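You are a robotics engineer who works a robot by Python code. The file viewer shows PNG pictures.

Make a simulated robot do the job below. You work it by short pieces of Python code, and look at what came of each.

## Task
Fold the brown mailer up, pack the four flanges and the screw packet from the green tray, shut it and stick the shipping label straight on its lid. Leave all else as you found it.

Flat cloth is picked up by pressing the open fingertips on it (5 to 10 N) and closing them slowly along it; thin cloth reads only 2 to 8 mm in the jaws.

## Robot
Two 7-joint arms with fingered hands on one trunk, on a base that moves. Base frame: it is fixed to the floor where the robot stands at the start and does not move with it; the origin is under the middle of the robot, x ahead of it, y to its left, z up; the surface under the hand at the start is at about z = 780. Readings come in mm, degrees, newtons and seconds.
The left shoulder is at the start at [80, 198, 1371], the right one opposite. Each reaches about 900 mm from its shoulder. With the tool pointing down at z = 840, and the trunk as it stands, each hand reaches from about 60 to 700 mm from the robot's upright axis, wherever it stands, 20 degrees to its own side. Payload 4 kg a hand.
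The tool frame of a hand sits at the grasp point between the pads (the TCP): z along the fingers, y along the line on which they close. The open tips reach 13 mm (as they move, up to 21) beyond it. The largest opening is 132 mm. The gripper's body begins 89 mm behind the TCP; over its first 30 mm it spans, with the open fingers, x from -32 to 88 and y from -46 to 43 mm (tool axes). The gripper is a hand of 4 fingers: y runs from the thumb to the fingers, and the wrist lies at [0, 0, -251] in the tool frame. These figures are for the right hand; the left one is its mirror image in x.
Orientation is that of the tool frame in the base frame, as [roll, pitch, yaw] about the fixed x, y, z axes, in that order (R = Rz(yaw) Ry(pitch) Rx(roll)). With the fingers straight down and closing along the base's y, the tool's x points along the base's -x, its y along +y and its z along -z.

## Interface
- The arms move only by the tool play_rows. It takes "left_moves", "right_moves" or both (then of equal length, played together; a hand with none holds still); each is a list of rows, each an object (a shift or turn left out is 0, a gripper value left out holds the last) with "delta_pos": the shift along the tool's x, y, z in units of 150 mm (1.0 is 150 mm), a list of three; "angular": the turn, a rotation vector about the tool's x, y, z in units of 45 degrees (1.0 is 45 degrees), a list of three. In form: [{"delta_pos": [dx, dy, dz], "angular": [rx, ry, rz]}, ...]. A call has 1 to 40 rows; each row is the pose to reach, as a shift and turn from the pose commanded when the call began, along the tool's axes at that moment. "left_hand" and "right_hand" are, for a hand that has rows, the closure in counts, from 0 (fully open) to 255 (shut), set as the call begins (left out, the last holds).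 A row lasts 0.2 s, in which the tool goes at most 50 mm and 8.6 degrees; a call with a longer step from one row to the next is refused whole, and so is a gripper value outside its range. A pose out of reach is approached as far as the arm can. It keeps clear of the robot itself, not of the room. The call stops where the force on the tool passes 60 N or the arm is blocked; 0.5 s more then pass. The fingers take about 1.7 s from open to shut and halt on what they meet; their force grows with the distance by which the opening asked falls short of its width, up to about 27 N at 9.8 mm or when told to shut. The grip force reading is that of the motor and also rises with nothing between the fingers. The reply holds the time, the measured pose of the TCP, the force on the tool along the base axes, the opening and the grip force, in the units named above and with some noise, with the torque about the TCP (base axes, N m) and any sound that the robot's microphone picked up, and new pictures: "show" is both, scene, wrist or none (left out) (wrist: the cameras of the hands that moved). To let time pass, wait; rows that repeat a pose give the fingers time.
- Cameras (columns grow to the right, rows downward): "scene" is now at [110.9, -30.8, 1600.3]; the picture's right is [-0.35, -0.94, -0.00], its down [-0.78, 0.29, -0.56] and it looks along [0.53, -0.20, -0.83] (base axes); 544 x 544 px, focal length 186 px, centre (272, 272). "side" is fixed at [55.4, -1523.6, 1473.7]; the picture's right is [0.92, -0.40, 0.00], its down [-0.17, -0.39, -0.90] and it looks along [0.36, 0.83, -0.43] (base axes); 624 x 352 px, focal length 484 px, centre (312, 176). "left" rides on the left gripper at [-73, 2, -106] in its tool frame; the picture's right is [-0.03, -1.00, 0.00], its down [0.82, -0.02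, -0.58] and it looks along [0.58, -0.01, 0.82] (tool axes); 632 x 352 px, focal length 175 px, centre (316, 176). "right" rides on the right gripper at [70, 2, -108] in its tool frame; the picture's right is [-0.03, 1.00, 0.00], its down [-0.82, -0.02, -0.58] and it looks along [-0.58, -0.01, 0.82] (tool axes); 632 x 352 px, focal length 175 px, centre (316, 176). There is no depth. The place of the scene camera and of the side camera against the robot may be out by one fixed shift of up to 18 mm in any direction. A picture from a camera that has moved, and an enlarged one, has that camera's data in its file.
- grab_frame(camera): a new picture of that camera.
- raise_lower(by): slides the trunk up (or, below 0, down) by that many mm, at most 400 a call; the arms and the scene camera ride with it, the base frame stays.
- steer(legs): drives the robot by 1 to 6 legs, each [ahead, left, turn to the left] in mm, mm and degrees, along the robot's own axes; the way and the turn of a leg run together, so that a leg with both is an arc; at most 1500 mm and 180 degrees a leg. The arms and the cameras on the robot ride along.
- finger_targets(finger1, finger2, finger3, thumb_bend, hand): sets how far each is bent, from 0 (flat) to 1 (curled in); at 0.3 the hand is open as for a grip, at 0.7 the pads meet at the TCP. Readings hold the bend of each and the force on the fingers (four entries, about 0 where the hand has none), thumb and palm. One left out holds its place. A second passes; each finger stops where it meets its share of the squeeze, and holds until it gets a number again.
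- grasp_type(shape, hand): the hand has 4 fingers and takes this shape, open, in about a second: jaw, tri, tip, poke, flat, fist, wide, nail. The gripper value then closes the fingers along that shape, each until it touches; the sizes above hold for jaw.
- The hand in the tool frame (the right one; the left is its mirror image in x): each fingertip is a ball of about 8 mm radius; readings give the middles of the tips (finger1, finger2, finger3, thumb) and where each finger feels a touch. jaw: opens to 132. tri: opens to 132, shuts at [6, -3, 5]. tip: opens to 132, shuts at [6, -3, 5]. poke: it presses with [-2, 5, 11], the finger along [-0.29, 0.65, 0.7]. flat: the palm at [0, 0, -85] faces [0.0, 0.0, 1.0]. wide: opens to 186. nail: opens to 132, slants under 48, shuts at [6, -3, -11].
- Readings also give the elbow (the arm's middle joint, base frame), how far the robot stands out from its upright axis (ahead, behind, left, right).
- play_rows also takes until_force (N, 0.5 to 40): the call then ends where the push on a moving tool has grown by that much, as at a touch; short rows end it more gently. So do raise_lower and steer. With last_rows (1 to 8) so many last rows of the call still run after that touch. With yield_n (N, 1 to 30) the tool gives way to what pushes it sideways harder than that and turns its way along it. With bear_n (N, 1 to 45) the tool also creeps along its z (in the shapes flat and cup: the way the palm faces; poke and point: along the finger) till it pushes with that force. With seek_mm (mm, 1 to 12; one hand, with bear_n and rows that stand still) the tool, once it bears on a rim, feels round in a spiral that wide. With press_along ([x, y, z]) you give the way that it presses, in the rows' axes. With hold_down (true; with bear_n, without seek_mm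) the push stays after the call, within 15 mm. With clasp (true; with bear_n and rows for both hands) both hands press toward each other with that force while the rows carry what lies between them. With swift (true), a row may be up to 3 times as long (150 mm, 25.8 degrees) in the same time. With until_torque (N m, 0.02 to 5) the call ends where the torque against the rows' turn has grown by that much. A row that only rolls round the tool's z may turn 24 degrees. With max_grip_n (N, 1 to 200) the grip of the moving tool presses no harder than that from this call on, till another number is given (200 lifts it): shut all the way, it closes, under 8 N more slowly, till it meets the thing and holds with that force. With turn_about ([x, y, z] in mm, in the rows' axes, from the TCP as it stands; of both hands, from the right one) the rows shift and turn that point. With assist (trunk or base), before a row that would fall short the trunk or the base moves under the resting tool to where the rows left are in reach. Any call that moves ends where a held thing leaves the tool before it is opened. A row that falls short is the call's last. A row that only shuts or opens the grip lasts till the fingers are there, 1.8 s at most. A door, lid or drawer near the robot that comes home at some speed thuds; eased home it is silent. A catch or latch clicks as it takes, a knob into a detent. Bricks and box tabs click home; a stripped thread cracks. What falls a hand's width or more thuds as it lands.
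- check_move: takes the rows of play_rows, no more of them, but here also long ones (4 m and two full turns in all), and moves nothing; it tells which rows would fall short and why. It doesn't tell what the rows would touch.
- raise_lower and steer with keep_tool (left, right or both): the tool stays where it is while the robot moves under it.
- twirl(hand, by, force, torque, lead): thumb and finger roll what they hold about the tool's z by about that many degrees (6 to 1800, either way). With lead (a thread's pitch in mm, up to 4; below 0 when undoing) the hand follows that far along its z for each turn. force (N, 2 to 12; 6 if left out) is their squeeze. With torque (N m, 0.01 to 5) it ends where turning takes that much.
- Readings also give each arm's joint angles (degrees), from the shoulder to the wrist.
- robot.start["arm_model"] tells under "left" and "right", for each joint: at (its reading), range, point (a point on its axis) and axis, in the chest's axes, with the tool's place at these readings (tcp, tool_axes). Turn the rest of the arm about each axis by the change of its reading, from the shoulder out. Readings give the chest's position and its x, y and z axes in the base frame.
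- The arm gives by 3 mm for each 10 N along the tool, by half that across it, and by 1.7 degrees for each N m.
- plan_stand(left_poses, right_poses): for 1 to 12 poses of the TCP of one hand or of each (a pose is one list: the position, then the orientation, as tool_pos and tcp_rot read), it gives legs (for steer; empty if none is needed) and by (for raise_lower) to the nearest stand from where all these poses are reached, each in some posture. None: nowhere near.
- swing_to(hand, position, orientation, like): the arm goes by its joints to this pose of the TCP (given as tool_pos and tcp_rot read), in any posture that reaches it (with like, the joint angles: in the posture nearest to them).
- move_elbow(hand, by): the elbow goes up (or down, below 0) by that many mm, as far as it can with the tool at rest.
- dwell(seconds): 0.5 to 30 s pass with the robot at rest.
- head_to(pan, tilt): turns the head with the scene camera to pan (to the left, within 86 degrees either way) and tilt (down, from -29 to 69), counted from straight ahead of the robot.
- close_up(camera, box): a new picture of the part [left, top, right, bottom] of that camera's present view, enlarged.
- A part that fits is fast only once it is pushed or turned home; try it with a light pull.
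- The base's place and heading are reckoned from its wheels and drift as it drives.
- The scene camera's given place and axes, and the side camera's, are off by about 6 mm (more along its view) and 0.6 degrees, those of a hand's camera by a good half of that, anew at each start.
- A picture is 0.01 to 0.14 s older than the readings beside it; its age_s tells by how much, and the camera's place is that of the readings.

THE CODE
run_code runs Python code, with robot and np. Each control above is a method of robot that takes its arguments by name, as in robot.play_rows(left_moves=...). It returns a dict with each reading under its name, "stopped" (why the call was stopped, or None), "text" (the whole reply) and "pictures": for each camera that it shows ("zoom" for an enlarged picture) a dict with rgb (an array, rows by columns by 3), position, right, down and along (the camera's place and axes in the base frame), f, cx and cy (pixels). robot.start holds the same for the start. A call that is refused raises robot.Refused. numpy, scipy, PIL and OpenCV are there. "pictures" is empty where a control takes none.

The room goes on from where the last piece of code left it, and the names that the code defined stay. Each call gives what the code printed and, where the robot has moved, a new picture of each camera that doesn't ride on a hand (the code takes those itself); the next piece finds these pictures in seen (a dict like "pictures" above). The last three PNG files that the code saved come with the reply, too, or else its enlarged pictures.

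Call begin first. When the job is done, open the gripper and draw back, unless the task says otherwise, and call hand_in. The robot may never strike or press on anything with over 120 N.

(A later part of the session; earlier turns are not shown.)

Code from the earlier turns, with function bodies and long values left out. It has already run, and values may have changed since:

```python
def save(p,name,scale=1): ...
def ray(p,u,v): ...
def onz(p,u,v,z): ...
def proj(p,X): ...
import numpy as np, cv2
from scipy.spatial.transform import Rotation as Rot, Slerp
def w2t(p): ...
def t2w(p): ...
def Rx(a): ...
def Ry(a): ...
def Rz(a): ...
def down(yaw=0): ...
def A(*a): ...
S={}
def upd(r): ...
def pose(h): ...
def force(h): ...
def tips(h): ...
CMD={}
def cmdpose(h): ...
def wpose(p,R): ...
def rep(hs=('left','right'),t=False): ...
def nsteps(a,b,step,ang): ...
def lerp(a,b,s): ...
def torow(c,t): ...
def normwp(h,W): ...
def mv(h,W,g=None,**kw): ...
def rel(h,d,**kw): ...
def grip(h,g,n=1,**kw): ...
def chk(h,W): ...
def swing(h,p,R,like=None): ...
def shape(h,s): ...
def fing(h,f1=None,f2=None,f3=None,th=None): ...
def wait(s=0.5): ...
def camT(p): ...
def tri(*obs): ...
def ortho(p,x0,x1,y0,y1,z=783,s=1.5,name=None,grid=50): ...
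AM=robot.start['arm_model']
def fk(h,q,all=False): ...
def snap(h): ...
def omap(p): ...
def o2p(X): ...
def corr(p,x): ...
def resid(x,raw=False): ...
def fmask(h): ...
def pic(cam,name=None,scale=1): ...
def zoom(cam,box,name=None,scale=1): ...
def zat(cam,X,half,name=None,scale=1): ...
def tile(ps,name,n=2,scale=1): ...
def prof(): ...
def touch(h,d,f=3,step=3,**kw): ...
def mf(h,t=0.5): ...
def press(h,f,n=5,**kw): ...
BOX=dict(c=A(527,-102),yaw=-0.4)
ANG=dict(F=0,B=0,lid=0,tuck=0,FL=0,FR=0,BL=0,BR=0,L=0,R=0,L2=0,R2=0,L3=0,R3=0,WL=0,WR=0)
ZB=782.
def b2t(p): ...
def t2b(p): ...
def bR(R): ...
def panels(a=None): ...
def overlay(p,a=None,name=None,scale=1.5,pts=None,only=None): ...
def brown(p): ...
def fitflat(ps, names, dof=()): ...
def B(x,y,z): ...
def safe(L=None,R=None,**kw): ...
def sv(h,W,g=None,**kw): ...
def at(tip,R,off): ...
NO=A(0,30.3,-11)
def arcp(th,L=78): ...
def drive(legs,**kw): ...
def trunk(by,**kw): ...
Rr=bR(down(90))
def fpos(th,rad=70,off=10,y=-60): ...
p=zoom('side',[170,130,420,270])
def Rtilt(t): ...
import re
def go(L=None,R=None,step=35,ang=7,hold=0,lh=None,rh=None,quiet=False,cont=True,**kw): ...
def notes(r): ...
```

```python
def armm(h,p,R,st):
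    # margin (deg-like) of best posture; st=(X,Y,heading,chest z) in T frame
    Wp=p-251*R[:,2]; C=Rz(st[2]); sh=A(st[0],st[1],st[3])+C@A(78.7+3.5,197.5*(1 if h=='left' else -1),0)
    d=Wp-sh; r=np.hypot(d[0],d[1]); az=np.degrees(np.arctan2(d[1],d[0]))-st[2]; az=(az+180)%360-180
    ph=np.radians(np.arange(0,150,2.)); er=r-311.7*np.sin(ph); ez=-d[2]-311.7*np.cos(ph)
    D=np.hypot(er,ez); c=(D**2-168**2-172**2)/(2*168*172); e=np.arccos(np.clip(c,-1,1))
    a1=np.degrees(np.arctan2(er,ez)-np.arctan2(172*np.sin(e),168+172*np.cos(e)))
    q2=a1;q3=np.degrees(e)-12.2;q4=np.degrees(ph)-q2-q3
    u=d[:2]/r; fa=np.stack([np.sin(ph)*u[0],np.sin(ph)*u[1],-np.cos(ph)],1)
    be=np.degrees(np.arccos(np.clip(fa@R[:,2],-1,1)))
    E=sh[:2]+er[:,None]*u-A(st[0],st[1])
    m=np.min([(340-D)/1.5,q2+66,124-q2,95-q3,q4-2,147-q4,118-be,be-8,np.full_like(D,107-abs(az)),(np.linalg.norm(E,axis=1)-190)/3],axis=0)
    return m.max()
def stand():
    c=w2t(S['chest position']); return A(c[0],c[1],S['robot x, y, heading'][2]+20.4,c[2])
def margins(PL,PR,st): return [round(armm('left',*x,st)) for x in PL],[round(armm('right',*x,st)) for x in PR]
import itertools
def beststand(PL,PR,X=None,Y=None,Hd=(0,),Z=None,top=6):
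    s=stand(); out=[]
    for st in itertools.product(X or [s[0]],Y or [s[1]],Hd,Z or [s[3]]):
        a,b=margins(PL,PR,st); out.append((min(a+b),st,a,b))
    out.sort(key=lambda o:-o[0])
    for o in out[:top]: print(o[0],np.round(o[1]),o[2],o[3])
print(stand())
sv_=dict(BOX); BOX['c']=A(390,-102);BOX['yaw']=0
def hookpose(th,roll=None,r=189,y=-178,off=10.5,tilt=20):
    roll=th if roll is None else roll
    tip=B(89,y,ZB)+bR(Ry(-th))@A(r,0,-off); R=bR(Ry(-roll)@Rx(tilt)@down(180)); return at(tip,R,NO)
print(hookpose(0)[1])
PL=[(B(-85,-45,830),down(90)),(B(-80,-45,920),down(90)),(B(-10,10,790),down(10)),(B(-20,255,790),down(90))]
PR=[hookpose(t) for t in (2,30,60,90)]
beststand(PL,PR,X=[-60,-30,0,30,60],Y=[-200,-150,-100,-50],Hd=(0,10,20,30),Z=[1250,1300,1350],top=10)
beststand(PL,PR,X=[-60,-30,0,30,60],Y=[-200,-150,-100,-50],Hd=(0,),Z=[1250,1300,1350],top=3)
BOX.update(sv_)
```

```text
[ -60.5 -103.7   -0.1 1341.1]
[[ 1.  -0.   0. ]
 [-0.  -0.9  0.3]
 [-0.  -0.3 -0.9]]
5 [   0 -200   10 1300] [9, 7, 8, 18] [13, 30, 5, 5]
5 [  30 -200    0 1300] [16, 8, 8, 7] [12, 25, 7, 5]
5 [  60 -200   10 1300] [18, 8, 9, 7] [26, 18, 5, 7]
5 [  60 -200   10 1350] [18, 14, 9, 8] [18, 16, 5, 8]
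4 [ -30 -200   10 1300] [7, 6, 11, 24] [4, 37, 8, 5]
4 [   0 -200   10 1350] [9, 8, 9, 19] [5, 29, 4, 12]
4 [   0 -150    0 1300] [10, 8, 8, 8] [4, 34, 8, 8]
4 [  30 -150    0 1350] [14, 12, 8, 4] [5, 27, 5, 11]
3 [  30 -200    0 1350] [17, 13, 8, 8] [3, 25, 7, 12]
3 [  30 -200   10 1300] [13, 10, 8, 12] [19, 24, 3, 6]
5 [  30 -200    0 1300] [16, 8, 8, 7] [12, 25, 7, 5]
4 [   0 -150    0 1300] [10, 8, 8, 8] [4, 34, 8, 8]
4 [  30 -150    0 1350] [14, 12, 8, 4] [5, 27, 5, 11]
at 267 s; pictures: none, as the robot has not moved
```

```python
sv_=dict(BOX); BOX['c']=A(395,-102);BOX['yaw']=0
def wedge(th,r=160,y=-135,off=10,tilt=25,yaw=0,roll=None):
    roll=min(th,100) if roll is None else roll
    tip=B(89,y,ZB)+bR(Ry(-th))@A(r,0,-off)
    R=bR(Rz(-yaw)@Rx(90-tilt)@down(-90)@Rz(-roll)); return at(tip,R,(18,0,5))
print(wedge(0)[1],wedge(90)[1])
PL=[(B(-85,-85,830),down(90)),(B(-80,-75,925),down(90)),(B(-10,20,790),down(10)),(B(-20,255,790),down(90))]
PR=[wedge(17,yaw=20),wedge(45,yaw=10),wedge(90),wedge(135)]
beststand(PL,PR,X=[-60,-30,0,30],Y=[-200,-150,-100,-50],Hd=(0,10,20),Z=[1250,1300,1350],top=8)
beststand(PL,PR,X=[-60,-30,0,30],Hd=(0,),Z=[1250,1300,1350],top=4)
BOX.update(sv_)
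```

```text
[[-0.   1.   0. ]
 [ 0.4  0.   0.9]
 [ 0.9  0.  -0.4]] [[-1.   0.   0. ]
 [ 0.   0.4  0.9]
 [ 0.   0.9 -0.4]]
8 [   0 -200    0 1300] [10, 8, 8, 14] [12, 20, 22, 11]
8 [  30 -200    0 1350] [14, 12, 8, 9] [9, 18, 24, 8]
6 [   0 -200   10 1350] [6, 6, 9, 20] [9, 18, 22, 8]
6 [  30 -200    0 1300] [14, 9, 8, 8] [18, 27, 20, 6]
5 [   0 -200   10 1300] [6, 5, 9, 19] [19, 27, 18, 5]
5 [   0 -150    0 1300] [6, 5, 8, 9] [9, 18, 16, 14]
5 [  30 -150    0 1350] [9, 9, 8, 5] [7, 18, 18, 12]
4 [ -60 -200   10 1250] [5, 4, 16, 23] [13, 18, 18, 15]
2 [ -30. -104.    0. 1250.] [2, 2, 10, 13] [8, 15, 11, 7]
2 [   0. -104.    0. 1300.] [2, 2, 8, 7] [7, 14, 12, 9]
2 [  30. -104.    0. 1300.] [3, 2, 7, 2] [13, 22, 11, 7]
2 [  30. -104.    0. 1350.] [3, 3, 7, 3] [2, 14, 14, 11]
at 267 s; pictures: none, as the robot has not moved
```

```python
rel('left',(0,0,15),quiet=True)
drive([[60,-95,0]])
print(stand()); rep()
shape('right','jaw'); grip('right',245,2)
p=zoom('scene',[160,215,335,365]); fitflat([p],['L3','R3','tuck','WL','WR','BL','BR']); overlay(p,name='a.png')
Rl=bR(Ry(4)@down(90))
safe(L=[(B(-83,-85,890),Rl),(B(-86.5,-85,832),Rl)],step=15)
grip('left',255,3,max_grip_n=16); print(S['left_fingertips'])
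```

```text
robot [  -7.9 -195.5] -20.2
[   1.2 -198.5    0.2 1339.6]
L p [ 452.4 -242.5  904.5] z [   0.    0. -100.] y [-100.   -1.   -0.] F [0.7 0.4 0.1] w 54.5 gf 0.0 ff [0.0, 0.0, 0.1, 0.0, 0.0, 0.1]
R p [ 400.7 -423.4  919.4] z [  -0.    1. -100.] y [-100.   -0.    0.] F [0.4 0.7 0.2] w 12.2 gf 0.1 ff [0.1, 0.0, 0.1, 0.0, 0.0, 0.1]
R p [ 399.9 -424.9  919.9] z [  -0.    1. -100.] y [-100.   -0.    0.] F [ 0.6  0.9 -0.2] w 4.6 gf 0.0 ff [0.1, 0.0, 0.0, 0.1, 0.0, 0.0]
BOX {'c': array([ 477.8, -101.9]), 'yaw': np.float64(1.4899361417784072)}
L p [ 394.6 -189.8  832.3] z [  -7.   -0. -100.] y [-100.   -3.    7.] F [-0.1 -0.4  0. ] w 54.5 gf 0.1 ff [0.0, 0.1, 0.0, 0.1, 0.1, 0.1]
L p [ 394.7 -189.8  830.6] z [  -7.   -0. -100.] y [-100.   -3.    7.] F [-0.2 -0.2  0.6] w 0.0 gf 16.2 ff [14.5, 14.4, 15.1, 0.0, 13.9, 0.0]
[[-18.2, 6.0, 5.0], [18.3, 6.5, 5.3], [17.9, -6.3, 5.3], [-17.7, -7.6, 4.5]]
at 280 s; pictures: scene, side, a.png
```

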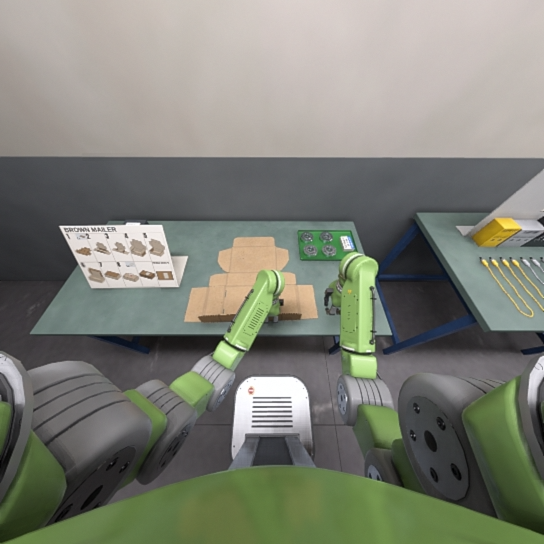

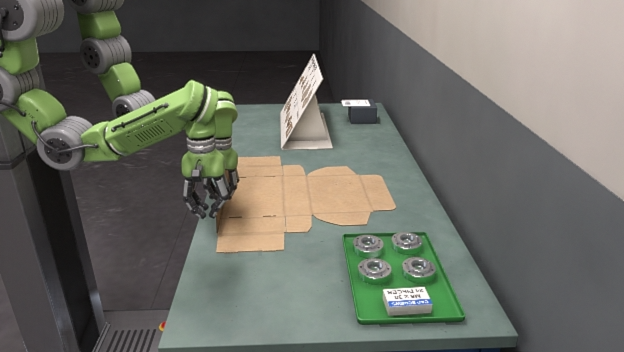

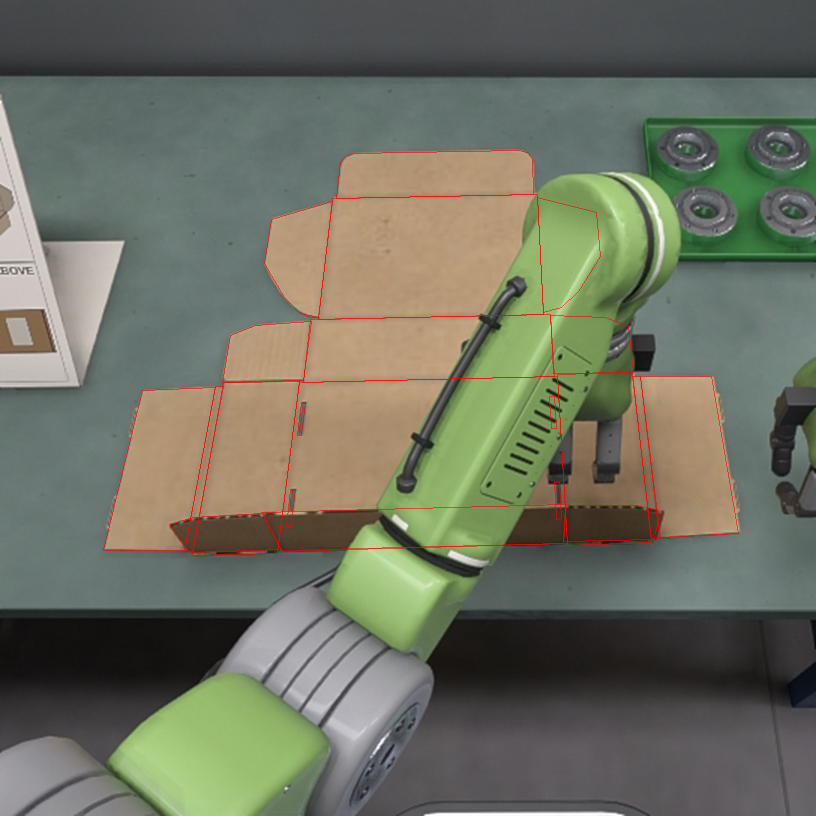

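```python
def carry(h,c,yaw,**kw):
    p,R=cmdpose(h); pb_=t2b(p); Rb=Rz(-BOX['yaw'])@R; BOX['c']=A(*c); BOX['yaw']=yaw
    return sv(h,(b2t(pb_),bR(Rb)),**kw)
carry('left',(395,-102),0,step=10)
W0=wedge(0,r=150,y=-225,off=-12,yaw=20)
print(W0[0])
chk('right',[(A(500,-430,900),down(20)),(W0[0]+A(0,0,80),W0[1]),W0])
p=zoom('scene',[160,215,335,375]); fitflat([p],['L3','R3','tuck','WL','WR','BL','BR']); overlay(p,name='a.png')
```

```text
L p [ 310.  -187.1  832.5] z [  -6.    0. -100.] y [-100.    0.    6.] F [-0.9  0.2 -1.1] w 0.0 gf 15.5 ff [14.3, 15.1, 14.9, 0.0, 14.5, 0.1]
[ 629.8 -338.4  779.8]
right hand would fall short: row 2, 3 (row 2: joint 5 at its end (1 is at the shoulder); short by 85.0 mm and 116.0 degrees; the last pose is in reach with the trunk moved by -150.0 mm; with assist the robot looks for a place from which the rows are in reach)
right fingertips at the last pose, as now bent (base frame): [[488.0, -534.0, 794.0], [479.0, -546.0, 762.0], [463.0, -532.0, 762.0], [472.0, -521.0, 794.0]]
BOX {'c': array([ 397.6, -104.5]), 'yaw': np.float64(-0.8431427002842907)}
at 283 s; pictures: scene, side, a.png
```

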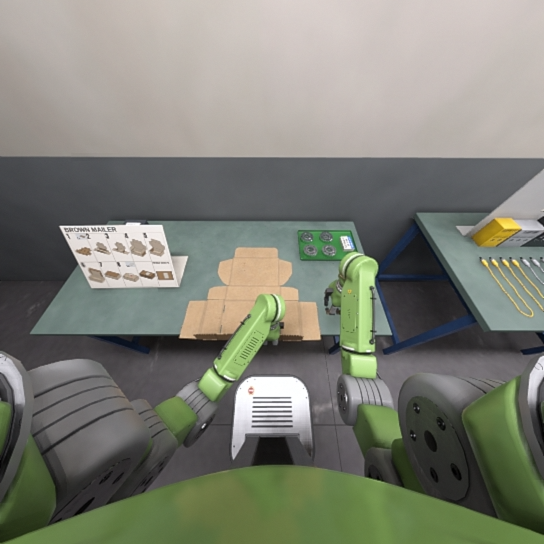

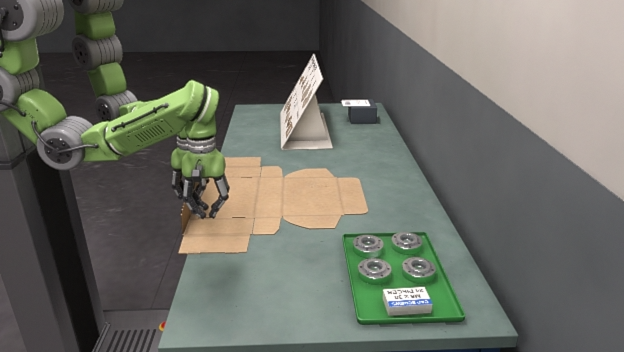

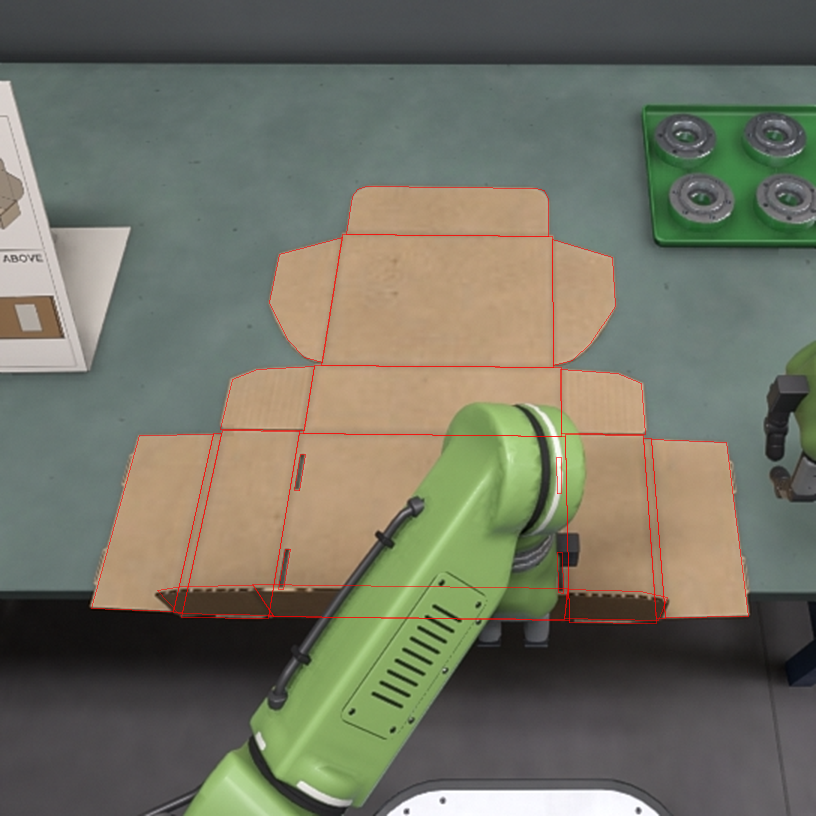

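```python
def iks(h,p,R,st=None):
    st=stand() if st is None else st; m=AM[h]; q0=np.array(m['at']); ax=np.array(m['axis']); ax/=np.linalg.norm(ax,axis=1)[:,None]; rng=np.array(m['range'])
    C=Rz(st[2]); Rc=C.T@R; Wp=C.T@(p-251*R[:,2]-A(st[0],st[1],st[3]))
    sh=np.array(m['point'][1]); d=Wp-sh; r=np.hypot(d[0],d[1]); az=np.degrees(np.arctan2(d[1],d[0]))
    q1=az*(1 if h=='left' else -1)
    ph=np.radians(np.arange(0,150,2.)); er=r-311.7*np.sin(ph); ez=-d[2]-311.7*np.cos(ph)
    D=np.hypot(er,ez); c=(D**2-168**2-172**2)/(2*168*172); e=np.arccos(np.clip(c,-1,1))
    q2=np.degrees(np.arctan2(er,ez)-np.arctan2(172*np.sin(e),168+172*np.cos(e)));q3=np.degrees(e)-12.2;q4=np.degrees(ph)-q2-q3
    R14=Rot.from_rotvec(ax[0]*np.radians(q1-q0[0]))*Rot.from_rotvec(ax[1][None]*np.radians(q2+q3+q4-q0[1:4].sum())[:,None])
    M=R14.inv()*Rot.from_matrix(Rc@np.linalg.inv(np.array(m['tool_axes']).T))
    v=M.apply(ax[6]); w1,w2,u=ax[4],ax[5],ax[6]; k=w1@w2
    al=(k*(w2@u)-v@w1)/(k*k-1); be=(k*(v@w1)-w2@u)/(k*k-1); cr=np.cross(w1,w2)
    g2=(1-al**2-be**2-2*al*be*k)/(cr@cr); out=[]
    def ang(w,a,b):
        a=a-np.outer(a@w,w); b=b-np.outer(b@w,w); return np.arctan2(np.cross(a,b)@w,(a*b).sum(1))
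    U=np.tile(u,(len(ph),1))
    for s in (1,-1):
        z=al[:,None]*w1+be[:,None]*w2+s*np.sqrt(np.maximum(g2,0))[:,None]*cr
        d6=ang(w2,U,z); d5=ang(w1,z,v)
        R7=(Rot.from_rotvec(w1*d5[:,None])*Rot.from_rotvec(w2*d6[:,None])).inv()*M; d7=R7.as_rotvec()@u
        wr=lambda x:(x+180)%360-180
        Q=np.stack([np.full_like(q2,q1),q2,q3,q4,wr(q0[4]+np.degrees(d5)),wr(q0[5]+np.degrees(d6)),wr(q0[6]+np.degrees(d7))],1)
        mg=np.minimum(Q-rng[:,0],rng[:,1]-Q); mg[:,2]=rng[2,1]-Q[:,2]; mg[:,5]/=3
        E=np.linalg.norm(sh[:2]+er[:,None]*d[:2]/r,axis=1)
        mm=np.min([mg.min(1),(340-D)/1.5,np.abs(Q[:,5])-10,(E-170)/3,np.where(g2<0,-20,99)],axis=0)
        i=np.argmax(mm); out.append((mm[i],Q[i]))
    return sorted(out,key=lambda o:-o[1][5])
def pathck(h,W,st=None,br=(0,1)):
    for p,R in W:
        o=iks(h,p,R,st); print(np.round(p),' | '.join('%4d %s'%(o[b][0],np.round(o[b][1]).astype(int)) for b in br))
pathck('right',[pose('right')]); print(S['right_joint angles'])
pathck('left',[pose('left')]); print(S['left_joint angles'])
o=iks('right',*pose('right'))
print(fk('right',o[1][1]),pose('right'))
def wedge(th,r=150,y=-135,off=10,tilt=25,yaw=0,roll=None):
    roll=min(th,100) if roll is None else roll
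    tip=B(89,y,ZB)+bR(Ry(-th))@A(r,0,-off)
    R=bR(Rz(-yaw)@Rx(90-tilt)@down(-90)@Rz(-roll)); return at(tip,R,(18,0,5))
for yw in (20,30):
    pathck('right',[wedge(21,y=-230,yaw=yw,roll=0),wedge(21,yaw=yw,roll=0),wedge(45,yaw=yw/2,roll=35),wedge(70,yaw=5),wedge(90),wedge(115),wedge(140)]); print()
```

```text
[ 399. -424.  920.]   13 [  6 -44  81  60 139 122 -48] |   13 [   6  -44   81   60   42 -122 -144]
[5.4, -28.2, 55.9, 86.7, 116.4, 152.5, -69.2]
[ 310. -187.  832.]   14 [-37 -35  59  67 145 114   0] |   14 [ -37  -35   59   67   40 -114 -105]
[-37.2, -13.4, 17.6, 102.3, 127.5, 141.2, -17.0]
(array([ 396.1, -425.3,  882.7]), array([[-0., -1., -0.],
       [-1.,  0.,  0.],
       [-0.,  0., -1.]])) (array([ 399.1, -424.2,  920. ]), array([[ 0., -1., -0.],
       [-1., -0.,  0.],
       [-0.,  0., -1.]]))
[ 623. -349.  812.]   -7 [  20   48  -12   12 -134   87  116] |   -7 [ 20  48 -12  12  97 -87 -14]
[ 624. -254.  812.]    2 [   9   35    6    9 -125   78  124] |    2 [  9  35   6   9  99 -78 -13]
[ 606. -255.  870.]   11 [  10   24   24   14 -140   93   92] |   11 [ 10  24  24  14  96 -93 -33]
[ 561. -251.  916.]   15 [  11    6   46   20 -148  105   59] |   19 [  11    7   41   26   98 -106  -53]
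[ 513. -246.  934.]   11 [  11   -7   65   14 -153  111   34] |   17 [  11   -6   61   19  100 -112  -72]
[ 448. -243.  927.]   10 [  12  -26   80   16 -153  111   21] |   17 [  12  -26   76   22  100 -113  -84]
[ 394. -243.  891.]   10 [  14  -37   82   19 -153  110   16] |   17 [  14  -36   74   30   99 -112  -89]

[ 621. -348.  812.]    8 [  20   22   19   13 -127   79  127] |    8 [ 20  22  19  13  97 -79  -8]
[ 622. -253.  812.]   13 [   8   12   28   15 -119   68  136] |   13 [  8  12  28  15  98 -68  -7]
[ 605. -256.  870.]   14 [  10   16   28   22 -138   90   99] |   14 [ 10  16  28  22  95 -90 -28]
[ 561. -251.  916.]   15 [  11    6   46   20 -148  105   59] |   19 [  11    7   41   26   98 -106  -53]
[ 513. -246.  934.]   11 [  11   -7   65   14 -153  111   34] |   17 [  11   -6   61   19  100 -112  -72]
[ 448. -243.  927.]   10 [  12  -26   80   16 -153  111   21] |   17 [  12  -26   76   22  100 -113  -84]
[ 394. -243.  891.]   10 [  14  -37   82   19 -153  110   16] |   17 [  14  -36   74   30   99 -112  -89]
at 283 s; pictures: none, as the robot has not moved
```

```python
import inspect
src=open('lib.py').read()
iks_src='''
def iks(h,p,R,st=None,allq=False):
    st=stand() if st is None else st; m=AM[h]; q0=np.array(m['at']); ax=np.array(m['axis']); ax/=np.linalg.norm(ax,axis=1)[:,None]; rng=np.array(m['range'])
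    C=Rz(st[2]); Rc=C.T@R; Wp=C.T@(p-251*R[:,2]-A(st[0],st[1],st[3]))
    sh=np.array(m['point'][1]); d=Wp-sh; r=np.hypot(d[0],d[1]); az=np.degrees(np.arctan2(d[1],d[0]))
    q1=az*(1 if h=='left' else -1)
    ph=np.radians(np.arange(0,150,2.)); pe=ph-np.radians(6.7); er=r-307.2*np.sin(pe); ez=-d[2]-307.2*np.cos(pe)
    D=np.hypot(er,ez); c=(D**2-168**2-172**2)/(2*168*172); e=np.arccos(np.clip(c,-1,1))
    q2=np.degrees(np.arctan2(er,ez)-np.arctan2(172*np.sin(e),168+172*np.cos(e)));q3=np.degrees(e)-12.2;q4=np.degrees(ph)-q2-q3
    R14=Rot.from_rotvec(ax[0]*np.radians(q1-q0[0]))*Rot.from_rotvec(ax[1][None]*np.radians(q2+q3+q4-q0[1:4].sum())[:,None])
    M=R14.inv()*Rot.from_matrix(Rc@np.linalg.inv(np.array(m['tool_axes']).T))
    v=M.apply(ax[6]); w1,w2,u=ax[4],ax[5],ax[6]; k=w1@w2
    al=(k*(w2@u)-v@w1)/(k*k-1); be=(k*(v@w1)-w2@u)/(k*k-1); cr=np.cross(w1,w2)
    g2=(1-al**2-be**2-2*al*be*k)/(cr@cr); out=[]
    def ang(w,a,b):
        a=a-np.outer(a@w,w); b=b-np.outer(b@w,w); return np.arctan2(np.cross(a,b)@w,(a*b).sum(1))
    U=np.tile(u,(len(ph),1))
    for s in (1,-1):
        z=al[:,None]*w1+be[:,None]*w2+s*np.sqrt(np.maximum(g2,0))[:,None]*cr
        d6=ang(w2,U,z); d5=ang(w1,z,v)
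        R7=(Rot.from_rotvec(w1*d5[:,None])*Rot.from_rotvec(w2*d6[:,None])).inv()*M; d7=R7.as_rotvec()@u
        wr=lambda x:(x+180)%360-180
        Q=np.stack([np.full_like(q2,q1),q2,q3,q4,wr(q0[4]+np.degrees(d5)),wr(q0[5]+np.degrees(d6)),wr(q0[6]+np.degrees(d7))],1)
        mg=np.minimum(Q-rng[:,0],rng[:,1]-Q); mg[:,2]=rng[2,1]-Q[:,2]; mg[:,5]/=2
        E=np.linalg.norm(sh[:2]+er[:,None]*d[:2]/r,axis=1)
        mm=np.min([mg.min(1),(340-D)/1.5,np.abs(Q[:,5])-10,(E-170)/3,np.where(g2<0,-20,99)],axis=0)
        i=np.argmax(mm); out.append((mm[i],Q[i]))
    return sorted(out,key=lambda o:-o[1][5])
'''
exec(iks_src)
o=iks('right',*pose('right')); print(fk('right',o[1][1])[0],pose('right')[0])
safe(R=(A(380,-520,960),down(45)))
Wh=wedge(21,y=-260,yaw=30,roll=0); Wh=(Wh[0]+A(-60,0,150),Wh[1])
qa=np.array(S['right_joint angles']); qb=iks('right',*Wh)[1][1]; print(qa,qb)
for s in np.linspace(0,1,8): 
    p_,R_,pts=fk('right',qa+(qb-qa)*s,True); print(p_,R_[:,2]*100,pts[3],pts[5])
pathck('right',[wedge(21,y=-230,yaw=30,roll=0),wedge(21,yaw=30,roll=0),wedge(45,yaw=15,roll=35),wedge(70,yaw=5),wedge(90),wedge(115),wedge(140)],br=(1,))
```

```text
[ 397.6 -425.5  919.1] [ 399.1 -424.2  920. ]
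R p [ 381.5 -520.8  959.8] z [   0.   -0. -100.] y [-71.  71.  -0.] F [-0.4  0.3 -0.2] w 4.6 gf 0.0 ff [0.1, 0.1, 0.0, 0.0, 0.1, 0.0]
[ 22.6 -30.5  66.1  83.  104.9 164.9 -52.7] [  26.5  -15.6   64.2   39.3   97.1 -102.7   32.2]
[ 379.6 -518.6  962.7] [   0.5   -0.1 -100. ] [ 114.9 -408.7 1099.8] [ 378.3 -518.2 1214. ]
[ 380.  -661.8  980.8] [ -5.1 -53.3 -84.5] [ 123.2 -412.7 1100.9] [ 392.7 -527.9 1193.1]
[ 434.8 -756.6 1053. ] [ 11.7 -87.3 -47.3] [ 131.4 -416.8 1102.4] [ 405.4 -537.1 1171.9]
[ 530.7 -768.7 1130.4] [ 45.6 -88.7  -8.1] [ 139.4 -421.1 1104.1] [ 416.3 -545.9 1150.7]
[ 628.8 -696.9 1166.8] [ 81.  -56.8  14.8] [ 147.3 -425.5 1106.2] [ 425.4 -554.2 1129.5]
[ 681.7 -573.  1140.2] [99.1 -4.5 12.6] [ 155.1 -430.  1108.6] [ 432.7 -561.8 1108.5]
[ 657.8 -449.7 1060.5] [ 87.4  47.4 -10.9] [ 162.7 -434.7 1111.4] [ 438.2 -568.8 1087.8]
[ 559.1 -379.8  961.4] [ 46.7  77.7 -42.3] [ 170.2 -439.4 1114.4] [ 441.9 -575.  1067.6]
[ 621. -348.  812.]    8 [ 20  26  20  10  97 -80  -6]
[ 622. -253.  812.]   14 [  8  15  29  16  96 -69  -2]
[ 605. -256.  870.]   15 [ 10  17  31  22  95 -92 -24]
[ 561. -251.  916.]   23 [  11    8   40   31  100 -109  -46]
[ 513. -246.  934.]   23 [  11   -4   56   30  103 -117  -62]
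[ 448. -243.  927.]   23 [  12  -24   72   32  103 -118  -74]
[ 394. -243.  891.]   21 [  14  -34   70   40  102 -118  -79]
at 284 s; pictures: scene, side
```

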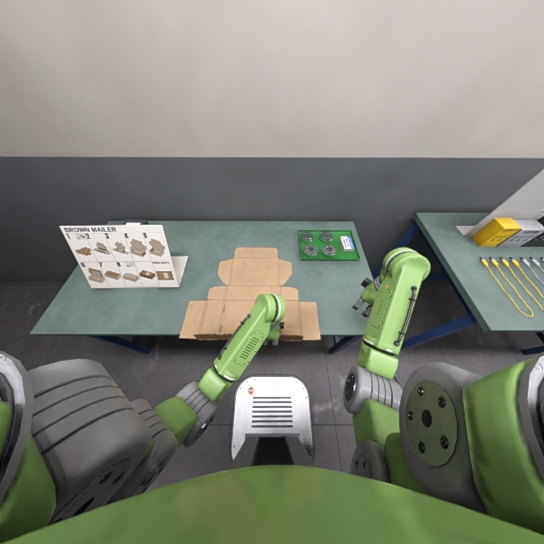

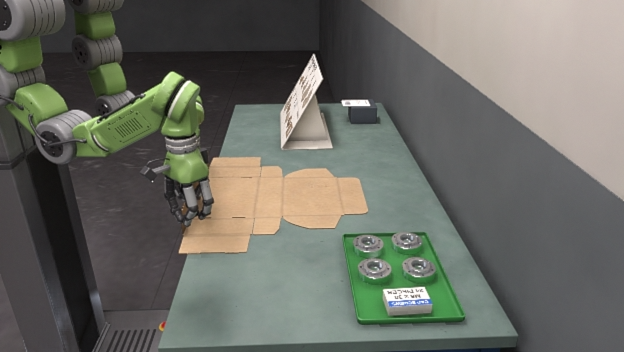

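```python
def swingq(h,qb,ss=(.35,.72,1)):
    qa=np.array(S[h+'_joint angles'])
    for s in ss:
        q=qa+(np.array(qb)-qa)*s; p_,R_=fk(h,q); swing(h,p_,R_,like=q); print('  q',S[h+'_joint angles'])
swingq('right',qb); rep(); print(stand())
```

```text
R p [ 474.1 -773.7 1090.3] z [ 25. -92. -29.] y [-88.  -9. -47.] F [-1.1 -0.3 -0.1] w 4.6 gf 0.0 ff [0.0, 0.1, 0.0, 0.0, 0.1, 0.1]
  q [23.7, -11.0, 37.5, 90.1, 103.4, 77.8, -33.1]
R p [ 682.9 -567.3 1137.8] z [99. -2. 12.] y [  -2. -100.   -1.] F [-0.5 -0.1 -0.1] w 4.6 gf 0.1 ff [0.0, 0.0, 0.1, 0.0, 0.1, 0.0]
  q [25.3, -21.9, 69.2, 48.4, 101.3, -27.6, 6.0]
R p [ 560.1 -381.5  957. ] z [ 47.  78. -42.] y [ 86. -51.   0.] F [-0.3  0.7 -0.2] w 4.6 gf 0.0 ff [0.0, 0.0, 0.1, 0.0, 0.0, 0.0]
  q [26.5, -17.0, 67.3, 37.4, 97.1, -102.4, 31.5]
L p [ 310.  -187.2  832.6] z [  -7.    0. -100.] y [-100.    0.    7.] F [0.3 1.  0.9] w 0.0 gf 15.4 ff [13.7, 15.3, 14.8, 0.0, 14.2, 0.0]
R p [ 560.1 -381.5  957. ] z [ 47.  78. -42.] y [ 86. -51.   0.] F [-0.3  0.7 -0.2] w 4.6 gf 0.0 ff [0.0, 0.0, 0.1, 0.0, 0.0, 0.0]
[  -0.6 -197.     0.2 1352.5]
at 292 s; pictures: scene, side
```

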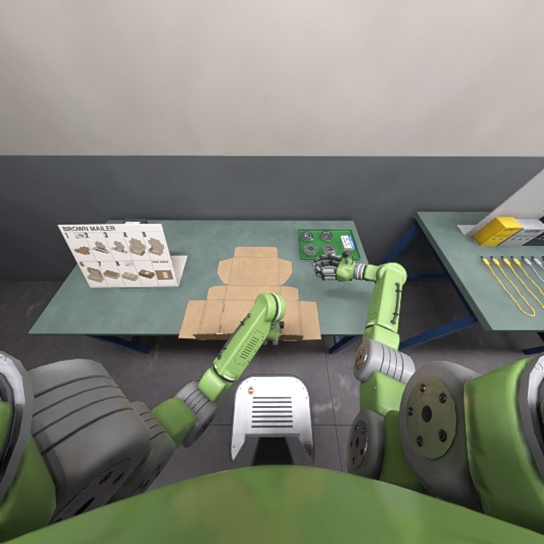

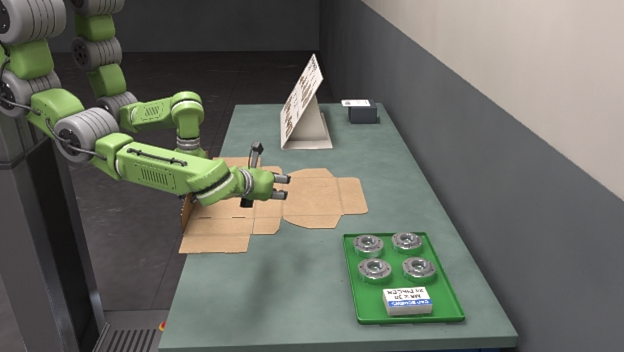

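```python
def wedgeT(x,y,z,yaw=30,tilt=25,roll=0): return at(B(x,y,z),bR(Rz(-yaw)@Rx(90-tilt)@down(-90)@Rz(-roll)),(18,0,5))
W1=wedgeT(250,-235,826)
pathck('right',[W1,wedgeT(274,-150,826)],br=(1,))
safe(R=[(W1[0]+A(0,0,50),W1[1]),W1],step=20); rep('right',True)
pL0,RL0=cmdpose('left')
axp=B(86,294,780); axd=B(414,110,780)-axp; axd/=np.linalg.norm(axd)
def tiltL(a):
    Q=Rot.from_rotvec(-axd*np.radians(a)).as_matrix(); return axp+Q@(pL0-axp),Q@RL0
print(tiltL(15))
safe(L=[tiltL(a) for a in (5,10,15)],step=10)
tile([zat('side',(520,-220,820),170),pic('right')],'a.png',1,1.6)
```

```text
[ 638. -354.  812.]    4 [ 20  35  12   7  98 -79  -8]
[ 663. -269.  812.]    2 [  9  38   6  10  99 -68  -9]
R p [ 636.8 -354.1  810.4] z [ 46.  78. -42.] y [ 86. -51.  -1.] F [1.2 0.7 0.3] w 4.6 gf 0.1 ff [0.0, 0.1, 0.1, 0.0, 0.0, 0.0]
R p [ 636.8 -354.1  810.4] z [ 46.  78. -42.] y [ 86. -51.  -1.] F [1.2 0.7 0.3] w 4.6 gf 0.1 ff [0.0, 0.1, 0.1, 0.0, 0.0, 0.0]
   tips [[651.6, -349.4, 824.3], [643.5, -362.0, 791.4], [625.1, -351.6, 792.0], [634.1, -338.8, 824.0]] q [19.3, 31.4, 12.0, 14.4, 96.2, -80.2, -3.3]
(array([ 322.3, -163.1,  937.5]), array([[ 0. , -1. , -0.2],
       [-1. ,  0. , -0.2],
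       [ 0.2,  0.2, -1. ]]))
L p [ 324.3 -164.4  938.9] z [-20. -22. -96.] y [-98.   3.  20.] F [-0.1 -0.5  0.6] w 0.0 gf 15.5 ff [14.5, 15.0, 15.1, 0.1, 14.3, 0.1]
at 297 s; pictures: scene, side, a.png
```

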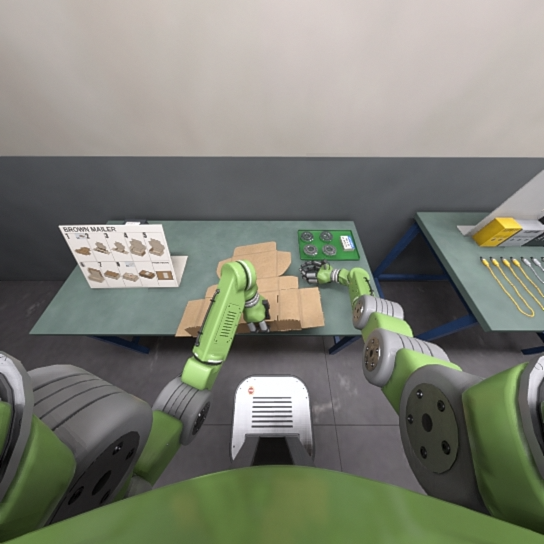

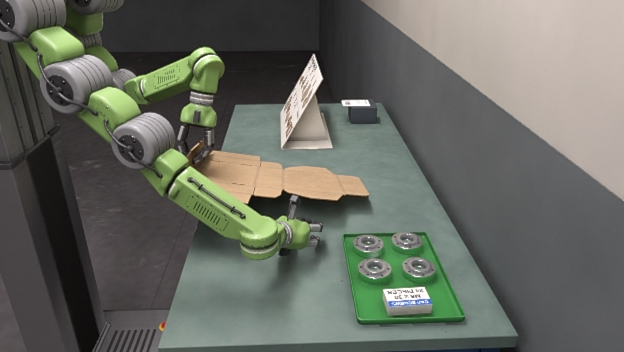

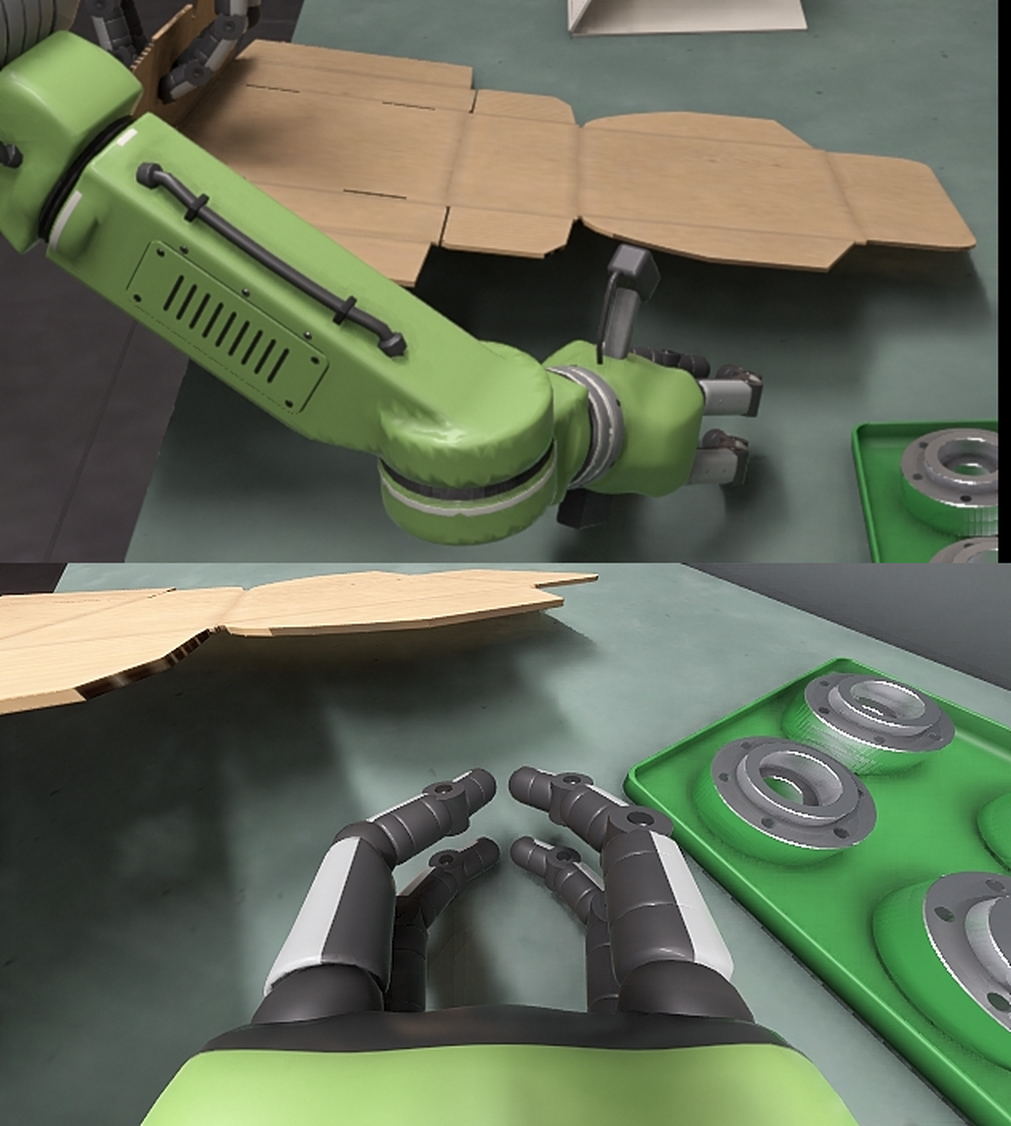

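```python
W2=wedgeT(268,-143,826,yaw=32)
safe(R=W2,step=10)
a=zat('side',(520,-220,820),170); b=pic('right')
safe(L=[tiltL(a) for a in (10,5,0.3)],step=8); rep()
tile([a,b,zat('side',(520,-220,820),170),pic('right')],'a.png',2,1)
```

```text
R p [ 656.3 -259.9  812.5] z [ 49.  76. -43.] y [ 84. -54.  -0.] F [ 0.5  0.1 -0.7] w 4.6 gf 0.1 ff [0.1, 0.1, 0.0, 0.0, 0.1, 0.1]
L p [ 307.7 -187.7  835.8] z [  -7.   -1. -100.] y [-100.    0.    7.] F [1.  0.7 0.1] w 0.0 gf 15.8 ff [16.0, 14.7, 18.8, 0.0, 12.5, 0.0]
L p [ 307.7 -187.7  835.8] z [  -7.   -1. -100.] y [-100.    0.    7.] F [1.  0.7 0.1] w 0.0 gf 15.8 ff [16.0, 14.7, 18.8, 0.0, 12.5, 0.0]
R p [ 656.1 -260.2  812.3] z [ 49.  76. -42.] y [ 84. -54.  -0.] F [-0.7 -0.6 -0.9] w 4.7 gf 0.0 ff [0.1, 0.1, 0.1, 0.0, 1.2, 0.1]
at 303 s; pictures: scene, side, a.png
```

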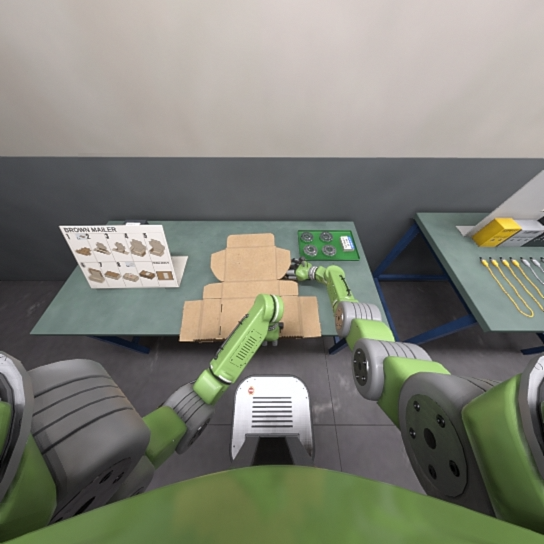

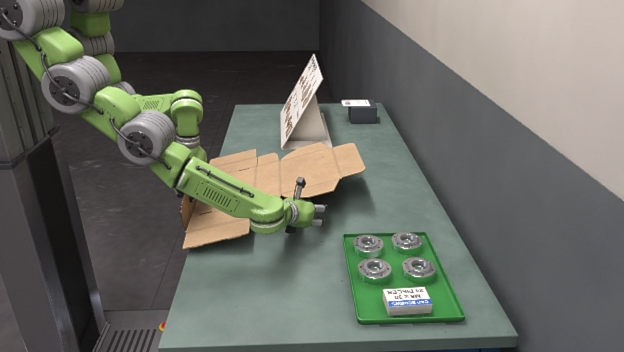

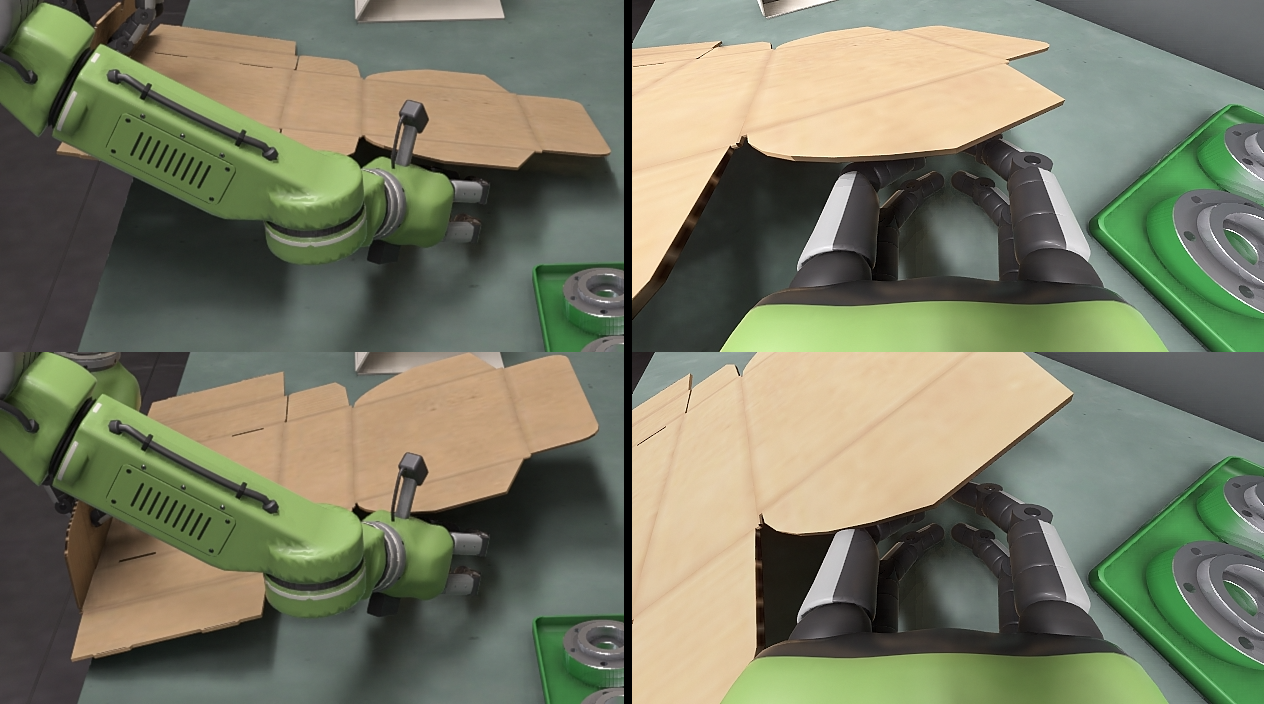

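```python
grip('left',150,3)
safe(L=pose('left')[0]+A(0,0,65),step=20)
fing('left',.22,.22,.22,.22)
safe(L=[(B(-50,-20,905),down(135)),(B(-20,15,905),down(180)),(B(-20,15,835),down(180))])
tile([zat('side',(480,-200,820),200),pic('left')],'a.png',1,1.5)
touch('left',(0,0,-50),f=9,step=5)
r=press('left',16,6,hold_down=True); print(r.get('left_touch')); rep('right')
p=zoom('scene',[160,205,335,375]); ANG['B']=20; fitflat([p],['L3','R3']); overlay(p,name='b.png')
```

```text
L p [ 307.6 -188.1  835.4] z [  -7.   -1. -100.] y [-100.   -0.    7.] F [-0.3 -0.4  0.1] w 54.3 gf 0.0 ff [0.0, 0.0, 0.1, 0.0, 0.0, 0.0]
L p [ 306.9 -187.5  900.3] z [  -7.   -1. -100.] y [-100.    0.    7.] F [ 0.1 -0.4  0.3] w 54.3 gf 0.0 ff [0.0, 0.0, 0.0, 0.0, 0.0, 0.0]
L p [378.2 -89.9 834.8] z [  -0.    0. -100.] y [  -0. -100.   -0.] F [-0.   0.3 -0.5] w 149.2 gf 0.1 ff [0.0, 0.0, 0.0, 0.0, 0.0, 0.0]
  >> STOPPED: stopped in row 10 (left hand): the force on the tool changed by as much as was asked; the commanded pose now l
L p [378.3 -89.9 800.8] z [   0.   -0. -100.] y [   0. -100.    0.] F [-1.1 -0.4  5. ] w 149.2 gf 2.7 ff [0.0, 3.2, 1.6, 0.1, 0.0, 0.0]
L p [380.2 -88.9 794.2] z [   1.   -1. -100.] y [  -0. -100.    1.] F [-0.4  0.9 11.4] w 149.3 gf 6.1 ff [0.0, 6.2, 5.2, 0.0, 0.0, 0.0]
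[None, [18.8, 82.1, 7.5], [18.9, -84.0, 7.3], None]
R p [ 654.7 -260.2  811.7] z [ 49.  76. -42.] y [ 84. -54.  -0.] F [-0.1 -0.9 -3.4] w 4.7 gf 0.0 ff [0.0, 0.1, 0.0, 0.0, 3.2, 0.1]
BOX {'c': array([401.6, -95.6]), 'yaw': np.float64(2.586802512521617)}
at 316 s; pictures: scene, side, a.png, b.png
```

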